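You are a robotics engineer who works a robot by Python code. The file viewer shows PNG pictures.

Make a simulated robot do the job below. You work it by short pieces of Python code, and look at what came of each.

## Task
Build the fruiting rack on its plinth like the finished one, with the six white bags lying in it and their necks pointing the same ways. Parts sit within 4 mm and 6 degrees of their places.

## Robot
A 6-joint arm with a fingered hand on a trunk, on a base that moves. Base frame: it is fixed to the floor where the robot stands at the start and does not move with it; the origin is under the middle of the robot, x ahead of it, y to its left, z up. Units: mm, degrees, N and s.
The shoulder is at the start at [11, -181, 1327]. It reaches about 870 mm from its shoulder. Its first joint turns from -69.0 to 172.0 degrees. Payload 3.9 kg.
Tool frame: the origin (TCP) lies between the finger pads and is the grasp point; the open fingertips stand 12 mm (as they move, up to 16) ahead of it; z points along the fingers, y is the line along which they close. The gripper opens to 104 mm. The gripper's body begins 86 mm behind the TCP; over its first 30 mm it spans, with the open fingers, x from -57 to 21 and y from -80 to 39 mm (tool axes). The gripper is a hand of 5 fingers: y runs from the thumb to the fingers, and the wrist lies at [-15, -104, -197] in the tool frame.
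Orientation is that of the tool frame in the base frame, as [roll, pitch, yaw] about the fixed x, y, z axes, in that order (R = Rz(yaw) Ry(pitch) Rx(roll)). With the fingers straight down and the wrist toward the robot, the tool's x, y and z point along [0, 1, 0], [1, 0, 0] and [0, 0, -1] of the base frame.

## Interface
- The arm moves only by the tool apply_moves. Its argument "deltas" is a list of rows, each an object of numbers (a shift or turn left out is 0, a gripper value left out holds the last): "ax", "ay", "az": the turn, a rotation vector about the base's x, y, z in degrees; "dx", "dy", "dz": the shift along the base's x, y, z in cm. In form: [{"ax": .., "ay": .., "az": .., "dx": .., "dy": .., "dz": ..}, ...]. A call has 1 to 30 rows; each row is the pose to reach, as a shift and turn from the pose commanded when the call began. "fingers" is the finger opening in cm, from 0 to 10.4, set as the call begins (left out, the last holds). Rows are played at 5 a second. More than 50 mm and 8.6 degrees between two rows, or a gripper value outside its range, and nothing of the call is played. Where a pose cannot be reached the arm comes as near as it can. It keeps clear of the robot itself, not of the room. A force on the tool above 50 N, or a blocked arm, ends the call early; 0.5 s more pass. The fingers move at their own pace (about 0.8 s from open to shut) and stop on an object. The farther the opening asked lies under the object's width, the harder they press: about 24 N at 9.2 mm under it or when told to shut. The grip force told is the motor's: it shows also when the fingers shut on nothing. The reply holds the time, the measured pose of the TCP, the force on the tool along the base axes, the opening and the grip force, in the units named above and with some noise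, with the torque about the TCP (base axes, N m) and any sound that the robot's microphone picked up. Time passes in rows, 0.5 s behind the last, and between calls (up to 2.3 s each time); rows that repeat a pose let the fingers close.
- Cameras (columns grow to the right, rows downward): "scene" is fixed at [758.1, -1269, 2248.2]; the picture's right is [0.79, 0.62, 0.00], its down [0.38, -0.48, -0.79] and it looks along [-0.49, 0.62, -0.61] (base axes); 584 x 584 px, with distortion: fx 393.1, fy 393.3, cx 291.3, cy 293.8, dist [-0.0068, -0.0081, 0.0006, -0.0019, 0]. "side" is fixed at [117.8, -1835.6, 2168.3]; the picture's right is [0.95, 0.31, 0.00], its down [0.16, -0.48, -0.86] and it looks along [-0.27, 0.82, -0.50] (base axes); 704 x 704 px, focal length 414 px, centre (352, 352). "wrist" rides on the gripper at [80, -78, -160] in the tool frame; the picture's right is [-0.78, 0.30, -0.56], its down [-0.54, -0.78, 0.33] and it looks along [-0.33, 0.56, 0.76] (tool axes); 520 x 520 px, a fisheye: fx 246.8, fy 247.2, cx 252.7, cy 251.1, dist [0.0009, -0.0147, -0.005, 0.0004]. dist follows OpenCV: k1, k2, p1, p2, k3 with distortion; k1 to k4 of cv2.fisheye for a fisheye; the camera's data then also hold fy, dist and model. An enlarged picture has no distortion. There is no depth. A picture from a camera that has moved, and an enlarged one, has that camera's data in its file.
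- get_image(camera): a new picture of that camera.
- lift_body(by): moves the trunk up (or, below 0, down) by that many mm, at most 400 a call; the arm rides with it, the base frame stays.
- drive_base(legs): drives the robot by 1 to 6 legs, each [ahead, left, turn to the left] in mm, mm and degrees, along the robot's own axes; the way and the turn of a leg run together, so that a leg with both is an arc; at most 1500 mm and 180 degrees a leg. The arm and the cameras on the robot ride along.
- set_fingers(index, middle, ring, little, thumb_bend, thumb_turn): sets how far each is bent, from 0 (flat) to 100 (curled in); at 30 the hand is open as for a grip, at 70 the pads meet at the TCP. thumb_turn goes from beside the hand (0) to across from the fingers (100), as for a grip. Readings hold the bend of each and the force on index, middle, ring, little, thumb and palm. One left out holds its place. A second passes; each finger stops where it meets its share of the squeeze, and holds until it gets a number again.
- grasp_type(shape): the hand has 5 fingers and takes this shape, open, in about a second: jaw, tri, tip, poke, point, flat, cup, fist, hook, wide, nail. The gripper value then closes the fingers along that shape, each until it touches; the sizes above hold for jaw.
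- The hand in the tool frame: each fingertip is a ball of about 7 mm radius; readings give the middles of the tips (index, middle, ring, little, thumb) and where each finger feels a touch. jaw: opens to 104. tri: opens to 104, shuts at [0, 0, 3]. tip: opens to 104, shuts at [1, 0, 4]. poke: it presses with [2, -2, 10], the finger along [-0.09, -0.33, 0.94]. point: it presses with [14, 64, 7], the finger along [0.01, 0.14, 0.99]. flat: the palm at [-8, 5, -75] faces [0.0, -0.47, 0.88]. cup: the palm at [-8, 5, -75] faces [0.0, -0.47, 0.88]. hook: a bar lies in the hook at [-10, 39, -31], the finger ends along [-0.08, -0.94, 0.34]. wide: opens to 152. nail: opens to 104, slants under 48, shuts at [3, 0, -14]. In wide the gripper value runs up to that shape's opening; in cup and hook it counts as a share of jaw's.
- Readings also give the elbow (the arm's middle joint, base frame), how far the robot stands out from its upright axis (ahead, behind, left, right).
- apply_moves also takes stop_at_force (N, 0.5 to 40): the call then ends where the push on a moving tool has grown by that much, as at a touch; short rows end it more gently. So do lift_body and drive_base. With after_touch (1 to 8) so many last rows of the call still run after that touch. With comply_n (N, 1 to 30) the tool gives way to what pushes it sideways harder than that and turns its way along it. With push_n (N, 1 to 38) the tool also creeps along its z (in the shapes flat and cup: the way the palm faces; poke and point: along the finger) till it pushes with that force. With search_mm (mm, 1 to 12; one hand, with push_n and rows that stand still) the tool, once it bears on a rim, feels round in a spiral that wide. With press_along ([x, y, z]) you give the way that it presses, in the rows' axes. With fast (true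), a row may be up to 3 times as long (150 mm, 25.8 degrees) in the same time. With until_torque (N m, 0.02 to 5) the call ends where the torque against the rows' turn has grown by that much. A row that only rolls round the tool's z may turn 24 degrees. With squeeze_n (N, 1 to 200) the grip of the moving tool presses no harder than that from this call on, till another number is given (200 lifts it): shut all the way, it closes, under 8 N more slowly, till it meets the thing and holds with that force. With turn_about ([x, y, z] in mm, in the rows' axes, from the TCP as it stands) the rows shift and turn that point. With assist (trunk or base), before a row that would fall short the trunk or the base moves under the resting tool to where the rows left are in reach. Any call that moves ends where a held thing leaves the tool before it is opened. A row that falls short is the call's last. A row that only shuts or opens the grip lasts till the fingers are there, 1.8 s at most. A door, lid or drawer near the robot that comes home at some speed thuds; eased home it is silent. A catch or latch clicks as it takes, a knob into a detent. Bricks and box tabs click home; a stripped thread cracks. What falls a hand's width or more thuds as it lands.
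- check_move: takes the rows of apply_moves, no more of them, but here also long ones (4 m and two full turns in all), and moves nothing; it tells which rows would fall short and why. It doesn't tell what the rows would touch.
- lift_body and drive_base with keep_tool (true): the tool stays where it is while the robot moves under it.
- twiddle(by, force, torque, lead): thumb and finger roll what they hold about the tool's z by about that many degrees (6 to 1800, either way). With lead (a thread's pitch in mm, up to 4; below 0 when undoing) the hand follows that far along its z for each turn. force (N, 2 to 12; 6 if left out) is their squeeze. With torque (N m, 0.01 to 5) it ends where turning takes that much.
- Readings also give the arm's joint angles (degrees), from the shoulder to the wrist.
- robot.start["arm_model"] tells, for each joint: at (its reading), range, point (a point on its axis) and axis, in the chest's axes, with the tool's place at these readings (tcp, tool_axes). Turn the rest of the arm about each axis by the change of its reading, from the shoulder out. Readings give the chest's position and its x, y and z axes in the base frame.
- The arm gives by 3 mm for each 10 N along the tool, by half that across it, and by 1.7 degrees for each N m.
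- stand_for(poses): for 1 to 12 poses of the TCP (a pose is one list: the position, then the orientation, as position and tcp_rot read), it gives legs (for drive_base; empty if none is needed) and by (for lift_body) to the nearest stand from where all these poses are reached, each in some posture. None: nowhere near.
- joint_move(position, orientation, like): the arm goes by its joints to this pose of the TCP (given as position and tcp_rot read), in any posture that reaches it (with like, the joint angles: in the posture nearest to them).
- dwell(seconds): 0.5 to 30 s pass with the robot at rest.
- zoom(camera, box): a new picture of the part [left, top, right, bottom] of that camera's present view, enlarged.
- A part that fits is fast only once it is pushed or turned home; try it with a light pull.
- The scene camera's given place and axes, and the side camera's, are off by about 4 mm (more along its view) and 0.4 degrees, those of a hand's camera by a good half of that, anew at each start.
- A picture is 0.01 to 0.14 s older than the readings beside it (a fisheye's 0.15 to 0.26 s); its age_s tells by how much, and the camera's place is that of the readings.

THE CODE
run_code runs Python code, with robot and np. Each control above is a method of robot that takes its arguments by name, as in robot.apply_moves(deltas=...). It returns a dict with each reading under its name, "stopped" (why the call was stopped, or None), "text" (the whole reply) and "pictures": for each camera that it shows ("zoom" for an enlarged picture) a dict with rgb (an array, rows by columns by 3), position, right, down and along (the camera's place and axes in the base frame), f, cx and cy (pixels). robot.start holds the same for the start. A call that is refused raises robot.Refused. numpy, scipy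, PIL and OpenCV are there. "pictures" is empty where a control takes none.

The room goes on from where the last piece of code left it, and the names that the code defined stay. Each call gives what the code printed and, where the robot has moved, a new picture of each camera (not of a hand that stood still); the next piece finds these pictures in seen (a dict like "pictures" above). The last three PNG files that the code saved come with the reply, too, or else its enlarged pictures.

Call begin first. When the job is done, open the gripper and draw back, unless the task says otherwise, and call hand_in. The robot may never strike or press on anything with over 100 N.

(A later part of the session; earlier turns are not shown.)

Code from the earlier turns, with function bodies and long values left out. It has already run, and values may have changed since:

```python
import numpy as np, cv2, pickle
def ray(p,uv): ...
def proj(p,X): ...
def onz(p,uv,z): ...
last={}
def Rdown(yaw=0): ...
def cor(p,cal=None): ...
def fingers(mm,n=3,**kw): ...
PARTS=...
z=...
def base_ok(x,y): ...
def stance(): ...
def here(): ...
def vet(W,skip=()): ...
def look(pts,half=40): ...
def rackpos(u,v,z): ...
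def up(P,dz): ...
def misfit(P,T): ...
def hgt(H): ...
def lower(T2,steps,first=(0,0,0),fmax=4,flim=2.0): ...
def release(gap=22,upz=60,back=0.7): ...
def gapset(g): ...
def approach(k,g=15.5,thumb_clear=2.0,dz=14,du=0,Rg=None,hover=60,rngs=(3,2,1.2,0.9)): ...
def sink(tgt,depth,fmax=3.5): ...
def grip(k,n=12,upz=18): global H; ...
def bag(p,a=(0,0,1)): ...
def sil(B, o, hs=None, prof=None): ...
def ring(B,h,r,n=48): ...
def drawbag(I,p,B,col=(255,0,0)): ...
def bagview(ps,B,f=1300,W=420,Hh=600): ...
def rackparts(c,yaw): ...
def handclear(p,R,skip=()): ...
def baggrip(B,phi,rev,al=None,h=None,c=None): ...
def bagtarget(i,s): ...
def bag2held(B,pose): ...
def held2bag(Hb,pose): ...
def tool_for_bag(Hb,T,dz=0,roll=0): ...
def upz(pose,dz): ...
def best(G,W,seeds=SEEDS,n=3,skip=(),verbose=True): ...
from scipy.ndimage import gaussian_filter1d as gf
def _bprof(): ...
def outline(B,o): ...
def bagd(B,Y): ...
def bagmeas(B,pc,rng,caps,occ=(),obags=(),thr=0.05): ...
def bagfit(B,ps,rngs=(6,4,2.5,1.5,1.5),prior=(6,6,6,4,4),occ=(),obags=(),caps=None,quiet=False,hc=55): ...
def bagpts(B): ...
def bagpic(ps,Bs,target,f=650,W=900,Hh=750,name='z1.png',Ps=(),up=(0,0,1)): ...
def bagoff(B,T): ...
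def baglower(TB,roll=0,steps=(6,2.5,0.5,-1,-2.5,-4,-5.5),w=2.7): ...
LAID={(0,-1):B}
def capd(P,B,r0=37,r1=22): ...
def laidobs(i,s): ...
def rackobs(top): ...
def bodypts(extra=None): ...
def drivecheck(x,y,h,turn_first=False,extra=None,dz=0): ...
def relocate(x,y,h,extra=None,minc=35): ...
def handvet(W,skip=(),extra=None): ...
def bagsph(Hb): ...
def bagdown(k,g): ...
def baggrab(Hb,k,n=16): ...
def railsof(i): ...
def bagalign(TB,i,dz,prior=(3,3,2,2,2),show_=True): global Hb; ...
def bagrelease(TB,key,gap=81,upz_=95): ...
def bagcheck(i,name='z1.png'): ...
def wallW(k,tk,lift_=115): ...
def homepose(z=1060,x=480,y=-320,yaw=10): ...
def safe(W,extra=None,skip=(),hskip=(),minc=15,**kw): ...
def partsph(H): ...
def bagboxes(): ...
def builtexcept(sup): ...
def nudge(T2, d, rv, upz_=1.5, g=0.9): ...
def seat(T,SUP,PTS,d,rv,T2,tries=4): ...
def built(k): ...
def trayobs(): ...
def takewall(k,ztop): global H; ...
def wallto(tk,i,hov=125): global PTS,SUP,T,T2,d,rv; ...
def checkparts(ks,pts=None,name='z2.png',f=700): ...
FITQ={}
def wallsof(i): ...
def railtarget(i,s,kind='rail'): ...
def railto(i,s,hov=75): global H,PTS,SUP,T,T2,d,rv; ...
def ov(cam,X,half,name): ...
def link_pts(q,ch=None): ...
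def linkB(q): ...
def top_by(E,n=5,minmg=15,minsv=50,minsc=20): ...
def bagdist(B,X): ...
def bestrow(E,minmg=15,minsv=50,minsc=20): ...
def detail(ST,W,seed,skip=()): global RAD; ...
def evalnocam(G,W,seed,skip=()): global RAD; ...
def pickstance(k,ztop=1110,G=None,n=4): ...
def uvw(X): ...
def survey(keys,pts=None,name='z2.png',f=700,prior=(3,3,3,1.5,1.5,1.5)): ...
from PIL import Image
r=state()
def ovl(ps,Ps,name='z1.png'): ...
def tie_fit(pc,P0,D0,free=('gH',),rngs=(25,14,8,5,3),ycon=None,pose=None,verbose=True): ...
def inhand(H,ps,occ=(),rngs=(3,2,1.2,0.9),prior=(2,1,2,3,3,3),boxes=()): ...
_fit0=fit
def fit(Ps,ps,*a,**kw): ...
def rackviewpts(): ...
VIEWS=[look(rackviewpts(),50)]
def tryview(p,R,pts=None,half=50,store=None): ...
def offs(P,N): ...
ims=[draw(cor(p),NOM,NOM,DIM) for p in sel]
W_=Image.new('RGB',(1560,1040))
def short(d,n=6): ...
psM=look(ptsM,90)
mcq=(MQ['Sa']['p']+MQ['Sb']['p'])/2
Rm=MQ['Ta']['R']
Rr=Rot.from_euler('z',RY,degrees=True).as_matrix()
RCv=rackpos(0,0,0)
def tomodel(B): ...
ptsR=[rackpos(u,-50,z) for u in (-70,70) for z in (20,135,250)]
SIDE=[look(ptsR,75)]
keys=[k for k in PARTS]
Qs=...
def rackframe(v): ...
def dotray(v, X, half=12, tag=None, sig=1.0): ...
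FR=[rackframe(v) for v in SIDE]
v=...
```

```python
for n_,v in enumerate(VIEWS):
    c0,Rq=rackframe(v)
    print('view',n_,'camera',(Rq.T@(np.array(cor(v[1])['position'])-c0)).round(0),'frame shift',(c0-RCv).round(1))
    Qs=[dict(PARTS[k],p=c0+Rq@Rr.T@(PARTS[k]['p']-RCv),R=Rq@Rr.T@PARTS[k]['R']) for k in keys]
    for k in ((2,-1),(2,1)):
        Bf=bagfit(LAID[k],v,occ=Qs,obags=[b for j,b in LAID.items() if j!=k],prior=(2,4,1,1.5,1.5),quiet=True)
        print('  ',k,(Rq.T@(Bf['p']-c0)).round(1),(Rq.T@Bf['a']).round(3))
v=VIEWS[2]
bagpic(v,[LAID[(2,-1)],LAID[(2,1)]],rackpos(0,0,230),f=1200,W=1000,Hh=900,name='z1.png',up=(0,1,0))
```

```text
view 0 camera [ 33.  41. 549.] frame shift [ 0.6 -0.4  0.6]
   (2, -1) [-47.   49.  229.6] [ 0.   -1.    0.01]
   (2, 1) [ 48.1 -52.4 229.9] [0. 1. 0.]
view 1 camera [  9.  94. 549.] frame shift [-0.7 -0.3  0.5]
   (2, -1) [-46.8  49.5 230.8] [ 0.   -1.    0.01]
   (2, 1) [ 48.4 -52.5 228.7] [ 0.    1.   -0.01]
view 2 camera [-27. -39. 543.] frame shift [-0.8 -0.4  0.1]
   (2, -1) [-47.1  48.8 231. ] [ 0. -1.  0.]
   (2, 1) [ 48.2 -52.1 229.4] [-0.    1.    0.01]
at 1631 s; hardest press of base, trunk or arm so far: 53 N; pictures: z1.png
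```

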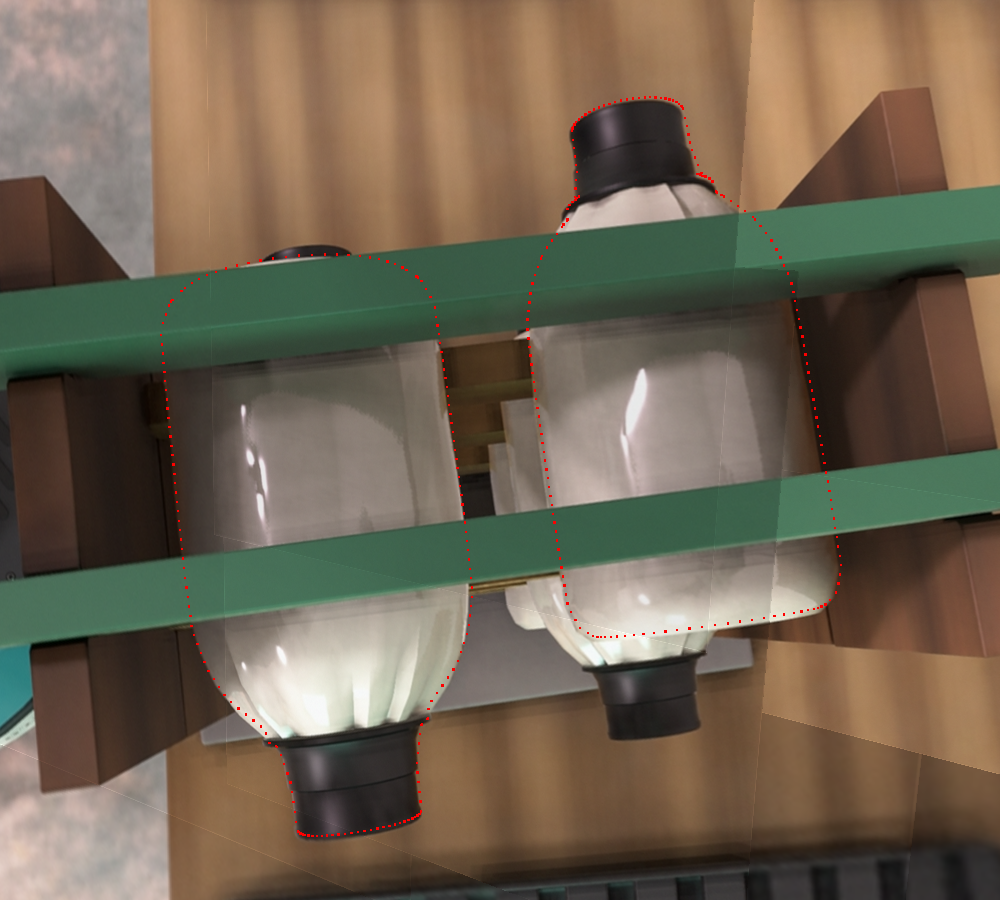

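```python
groups={'base':['plinth','sillL','sillR'],'tier0':['R0a','R0b','W0a','W0b'],'tier1':['R1a','R1b','W1a','W1b'],'tier2':['R2a','R2b','W2a','W2b'],'ties':['Ta','Tb']}
for n_,v in enumerate(SIDE):
    c0,Rq=FR[n_]
    Qd={k:dict(PARTS[k],p=c0+Rq@Rr.T@(PARTS[k]['p']-RCv),R=Rq@Rr.T@PARTS[k]['R']) for k in keys}
    for g_,ks in groups.items():
        Qs=_fit0([Qd[k] for k in ks],v,occ=[Qd[k] for k in keys if k not in ks],prior=(3,3,0.01,0.01,0.01,0.5),rngs=(2.5,1.5,1.2,0.9),boxes=bagboxes(),quiet=True)
        dd=np.mean([Rq.T@(q['p']-Qd[k]['p']) for q,k in zip(Qs,ks)],0)
        print(n_,g_,dd.round(2),'n',FITQ['n'],round(FITQ['inl'],2))
```

```text
0 base [ 0.07 -0.12  0.  ] n 391 0.65
0 tier0 [ 0.15 -0.27  0.  ] n 284 0.61
0 tier1 [-0.05 -0.85  0.  ] n 276 0.58
0 tier2 [ 0.23  0.15 -0.  ] n 431 0.82
0 ties [-0.21 -0.02 -0.  ] n 510 0.78
1 base [ 0.08  0.02 -0.  ] n 397 0.75
1 tier0 [ 0.05 -0.22  0.  ] n 324 0.65
1 tier1 [ 1.38 -0.19  0.  ] n 349 0.74
1 tier2 [ 0.07  0.04 -0.  ] n 391 0.76
1 ties [-0.84  0.23 -0.  ] n 288 0.99
at 1631 s; hardest press of base, trunk or arm so far: 53 N; pictures: none, as the robot has not moved
```

```python
_=safe([(np.array([400,-430,1120.]),Rdown(30))],step=35)
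_=fingers(100,6)
print(drivecheck(-330,-60,15))
relocate(-330,-60,15)
r=robot.dwell(seconds=5); print(r['text'][:330])
ims=[]
for cam,box in (('scene',(300,260,584,544)),('side',(440,310,680,550))):
    a=Image.fromarray(robot.start['pictures'][cam]['rgb']).crop(box).resize((620,620),Image.LANCZOS)
    b=Image.fromarray(robot.get_image(camera=cam)['pictures'][cam]['rgb']).crop(box).resize((620,620),Image.LANCZOS)
    ims+= [a,b]
W_=Image.new('RGB',(1240,1240))
for j,i in enumerate(ims): W_.paste(i,((j%2)*620,(j//2)*620))
W_.save('z1.png')
z=robot.zoom(camera='side',box=[485,330,620,465])['pictures']['zoom']['rgb']; Image.fromarray(z).save('z2.png')
```

```text
none
would fall short: row 3 (row 3: the arm can't take that pose from this posture; short by 30.0 mm and 5.0 degrees; the last pose is in reach with the trunk moved by -150.0 mm; with assist the robot looks for a place from which the rows are in reach)
hand clearance (149, 'laid2-1', 9, [430.0, -398.0, 1010.0])
Traceback (most recent call last):
  File "code224", line 1, in <module>
    _=safe([(np.array([400,-430,1120.]),Rdown(30))],step=35)
RuntimeError: not safe
at 1631 s; hardest press of base, trunk or arm so far: 53 N; pictures: scene, wrist, side
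```

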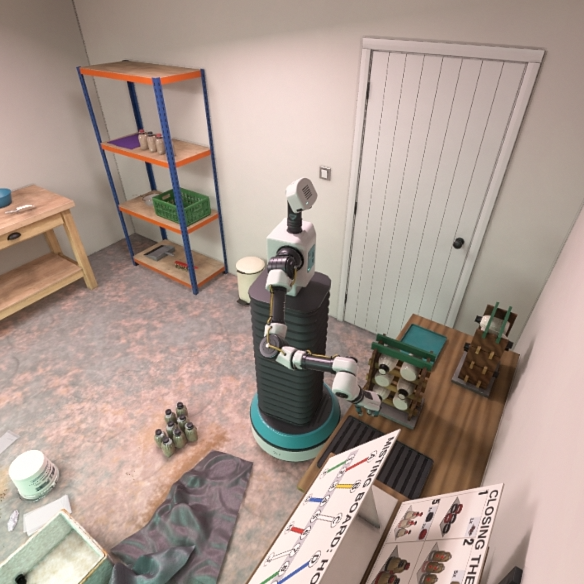

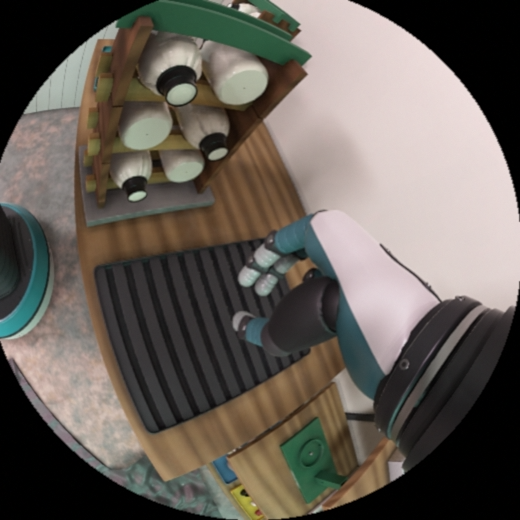

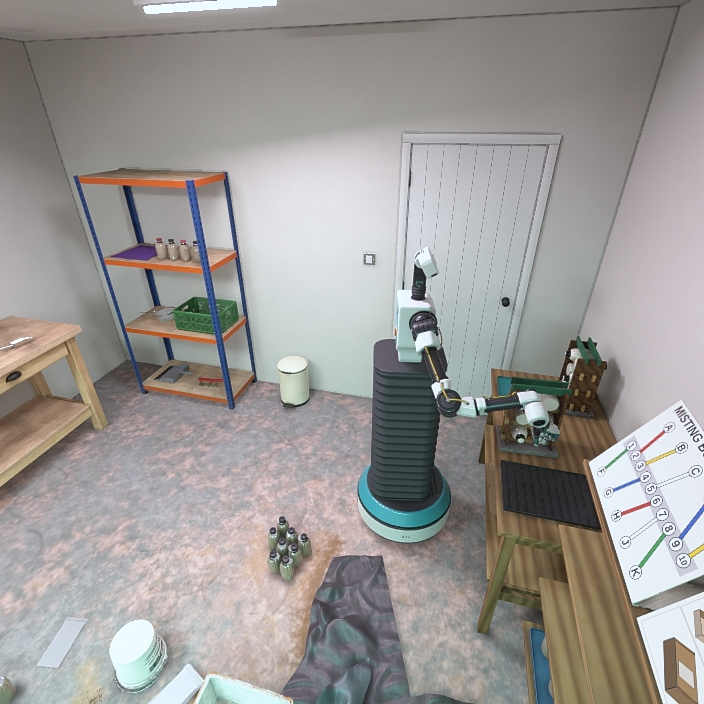

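```python
sc=seen['scene']
for nm,uv in (('bottles',(185,420)),('cloth',(215,452)),('cloth2',(252,462)),('bin',(250,303))): print(nm,np.round(onz(sc,uv,0)))
print(base_ok(-300,-60), drivecheck(-300,-60,15))
_=fingers(100,6)
relocate(-300,-60,15)
r=robot.dwell(seconds=5); print(r['text'][:200])
ims=[]
for cam,box in (('scene',(300,260,584,544)),('side',(440,310,680,550))):
    a=Image.fromarray(robot.start['pictures'][cam]['rgb']).crop(box).resize((620,620),Image.LANCZOS)
    b=Image.fromarray(robot.get_image(camera=cam)['pictures'][cam]['rgb']).crop(box).resize((620,620),Image.LANCZOS)
    ims+= [a,b]
W_=Image.new('RGB',(1240,1240))
for j,i in enumerate(ims): W_.paste(i,((j%2)*620,(j//2)*620))
W_.save('z1.png')
z=robot.zoom(camera='side',box=[485,330,620,465])['pictures']['zoom']['rgb']; Image.fromarray(z).save('z2.png')
```

```text
bottles [[-742. -486.    0.]]
cloth [[-419. -522.    0.]]
cloth2 [[-195. -430.    0.]]
bin [[-1236.   679.     0.]]
[ True] ((139, 'laid2-1'), True, array([ 283.94, -401.71, 1010.1 ]))
drive clearance (145, 'laid2-1') True tool ends at [ 283.94 -401.81 1010.1 ]
drive [-291.8, -60.0, 15.6] pos [ 290.6 -398.  1009.3] rot [-179.9    0.   140. ] F [-0.8 -0.1 -0.6] T [-0.01, 0.02, 0.01] gap 100.1 ff 0.1 stop: None
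clock: 1639.9
position: [290.5, -397.9, 1009.4]
tcp_rot: [180.0, 0.0, 140.0]
force: [0.7, 0.2, 0.6]
mean force: [0.0, -0.05, -0.04]
torque: [0.0, -0.01, 0.03]
finger_gap: 100.1
finger_force: 0.0
shape
at 1640 s; hardest press of base, trunk or arm so far: 53 N; pictures: scene, wrist, side, z1.png, z2.png
```

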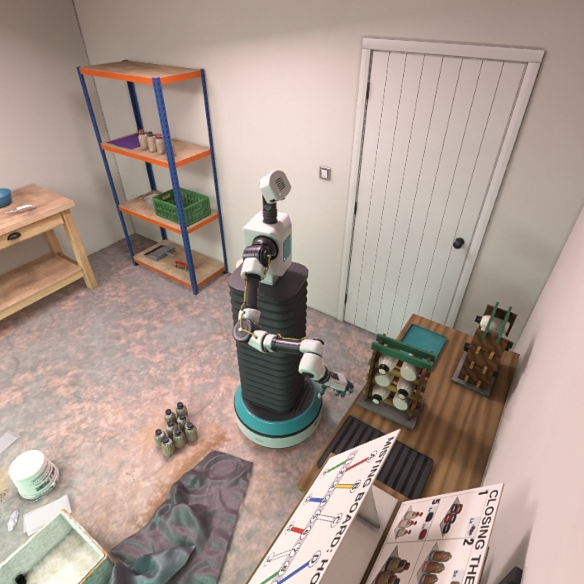

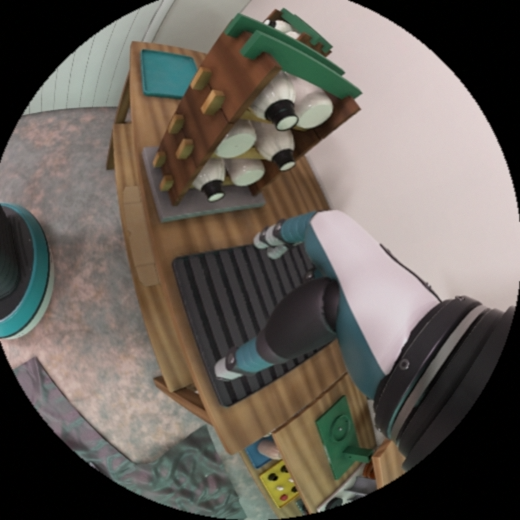

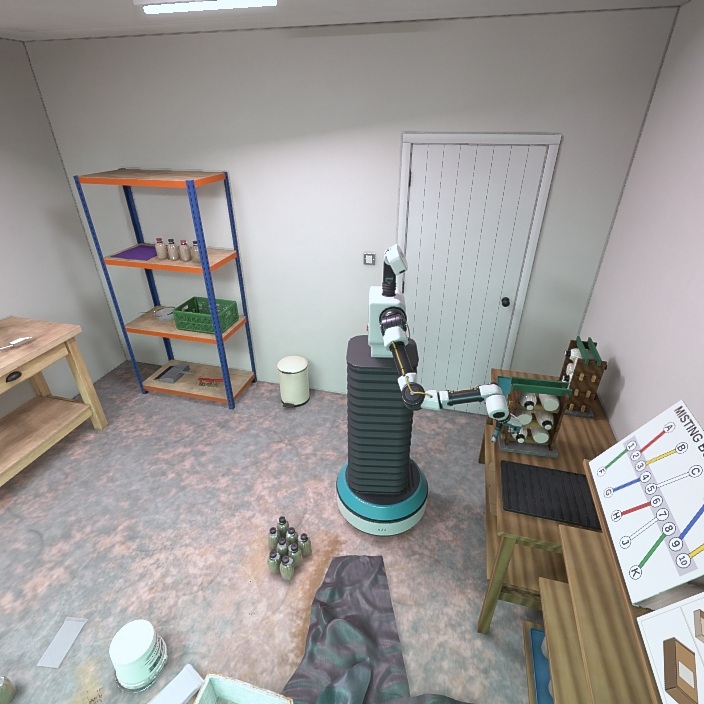

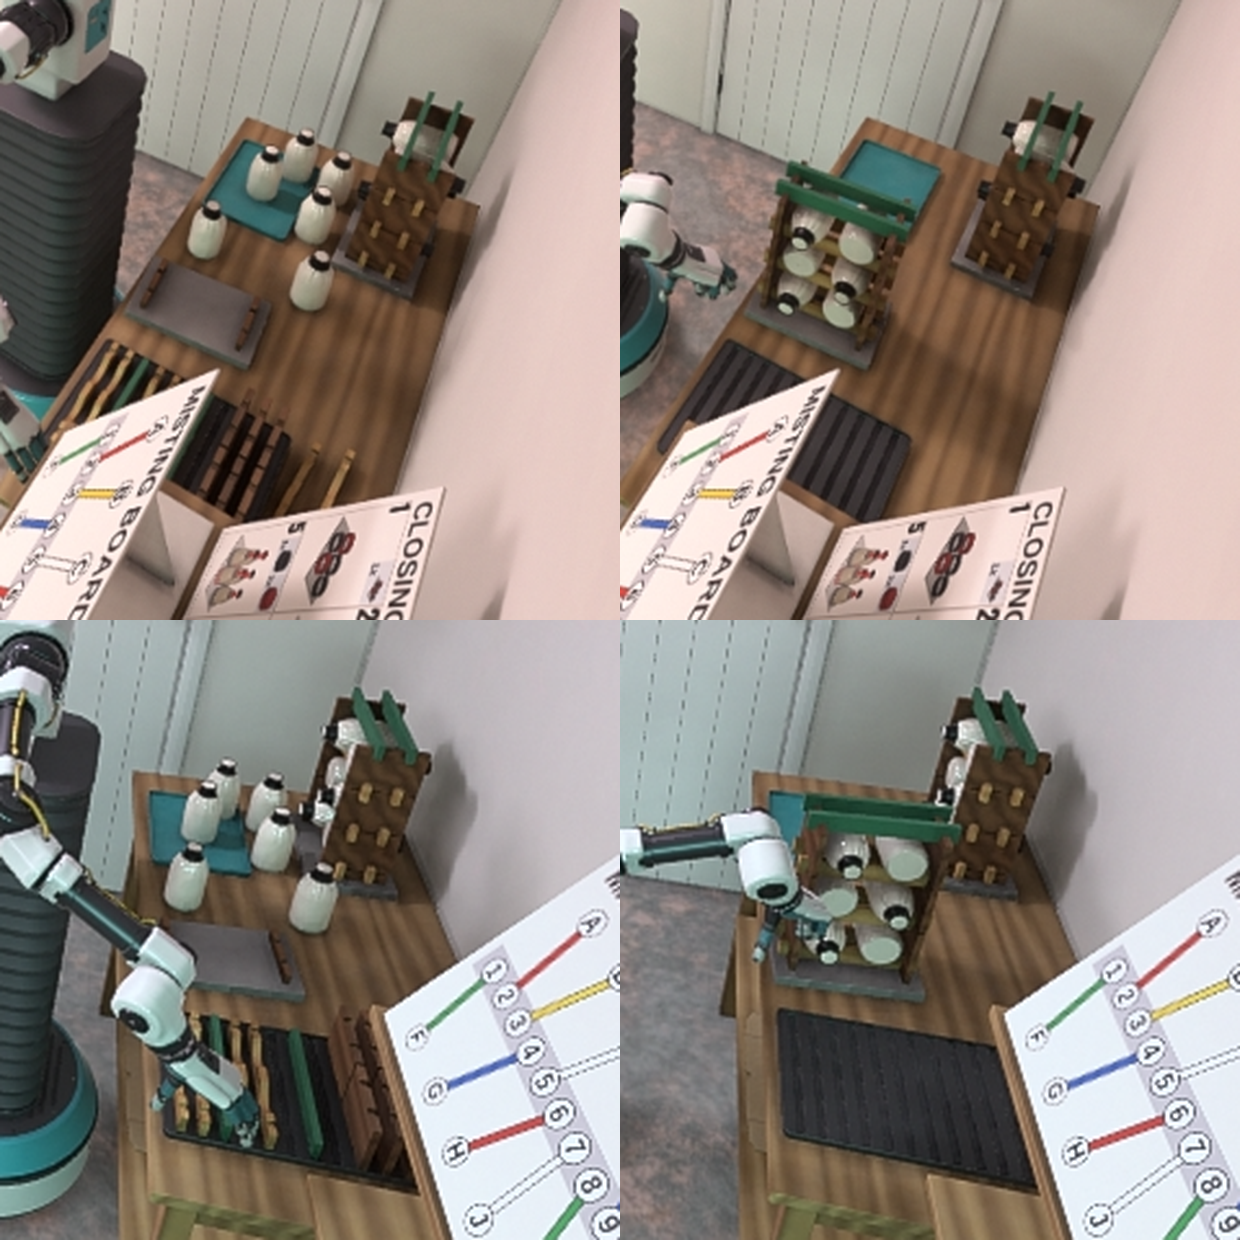

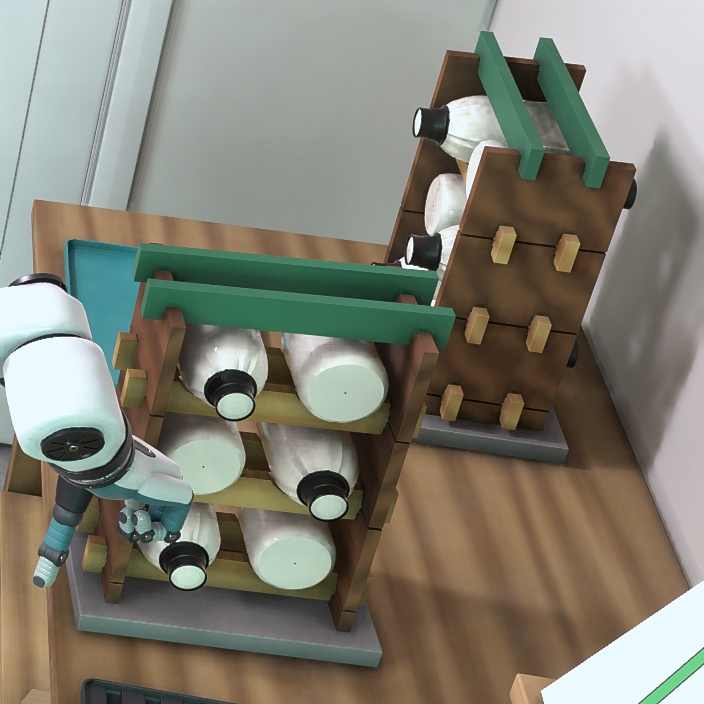

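Request:
hand_in()

```text
Handed in.
```

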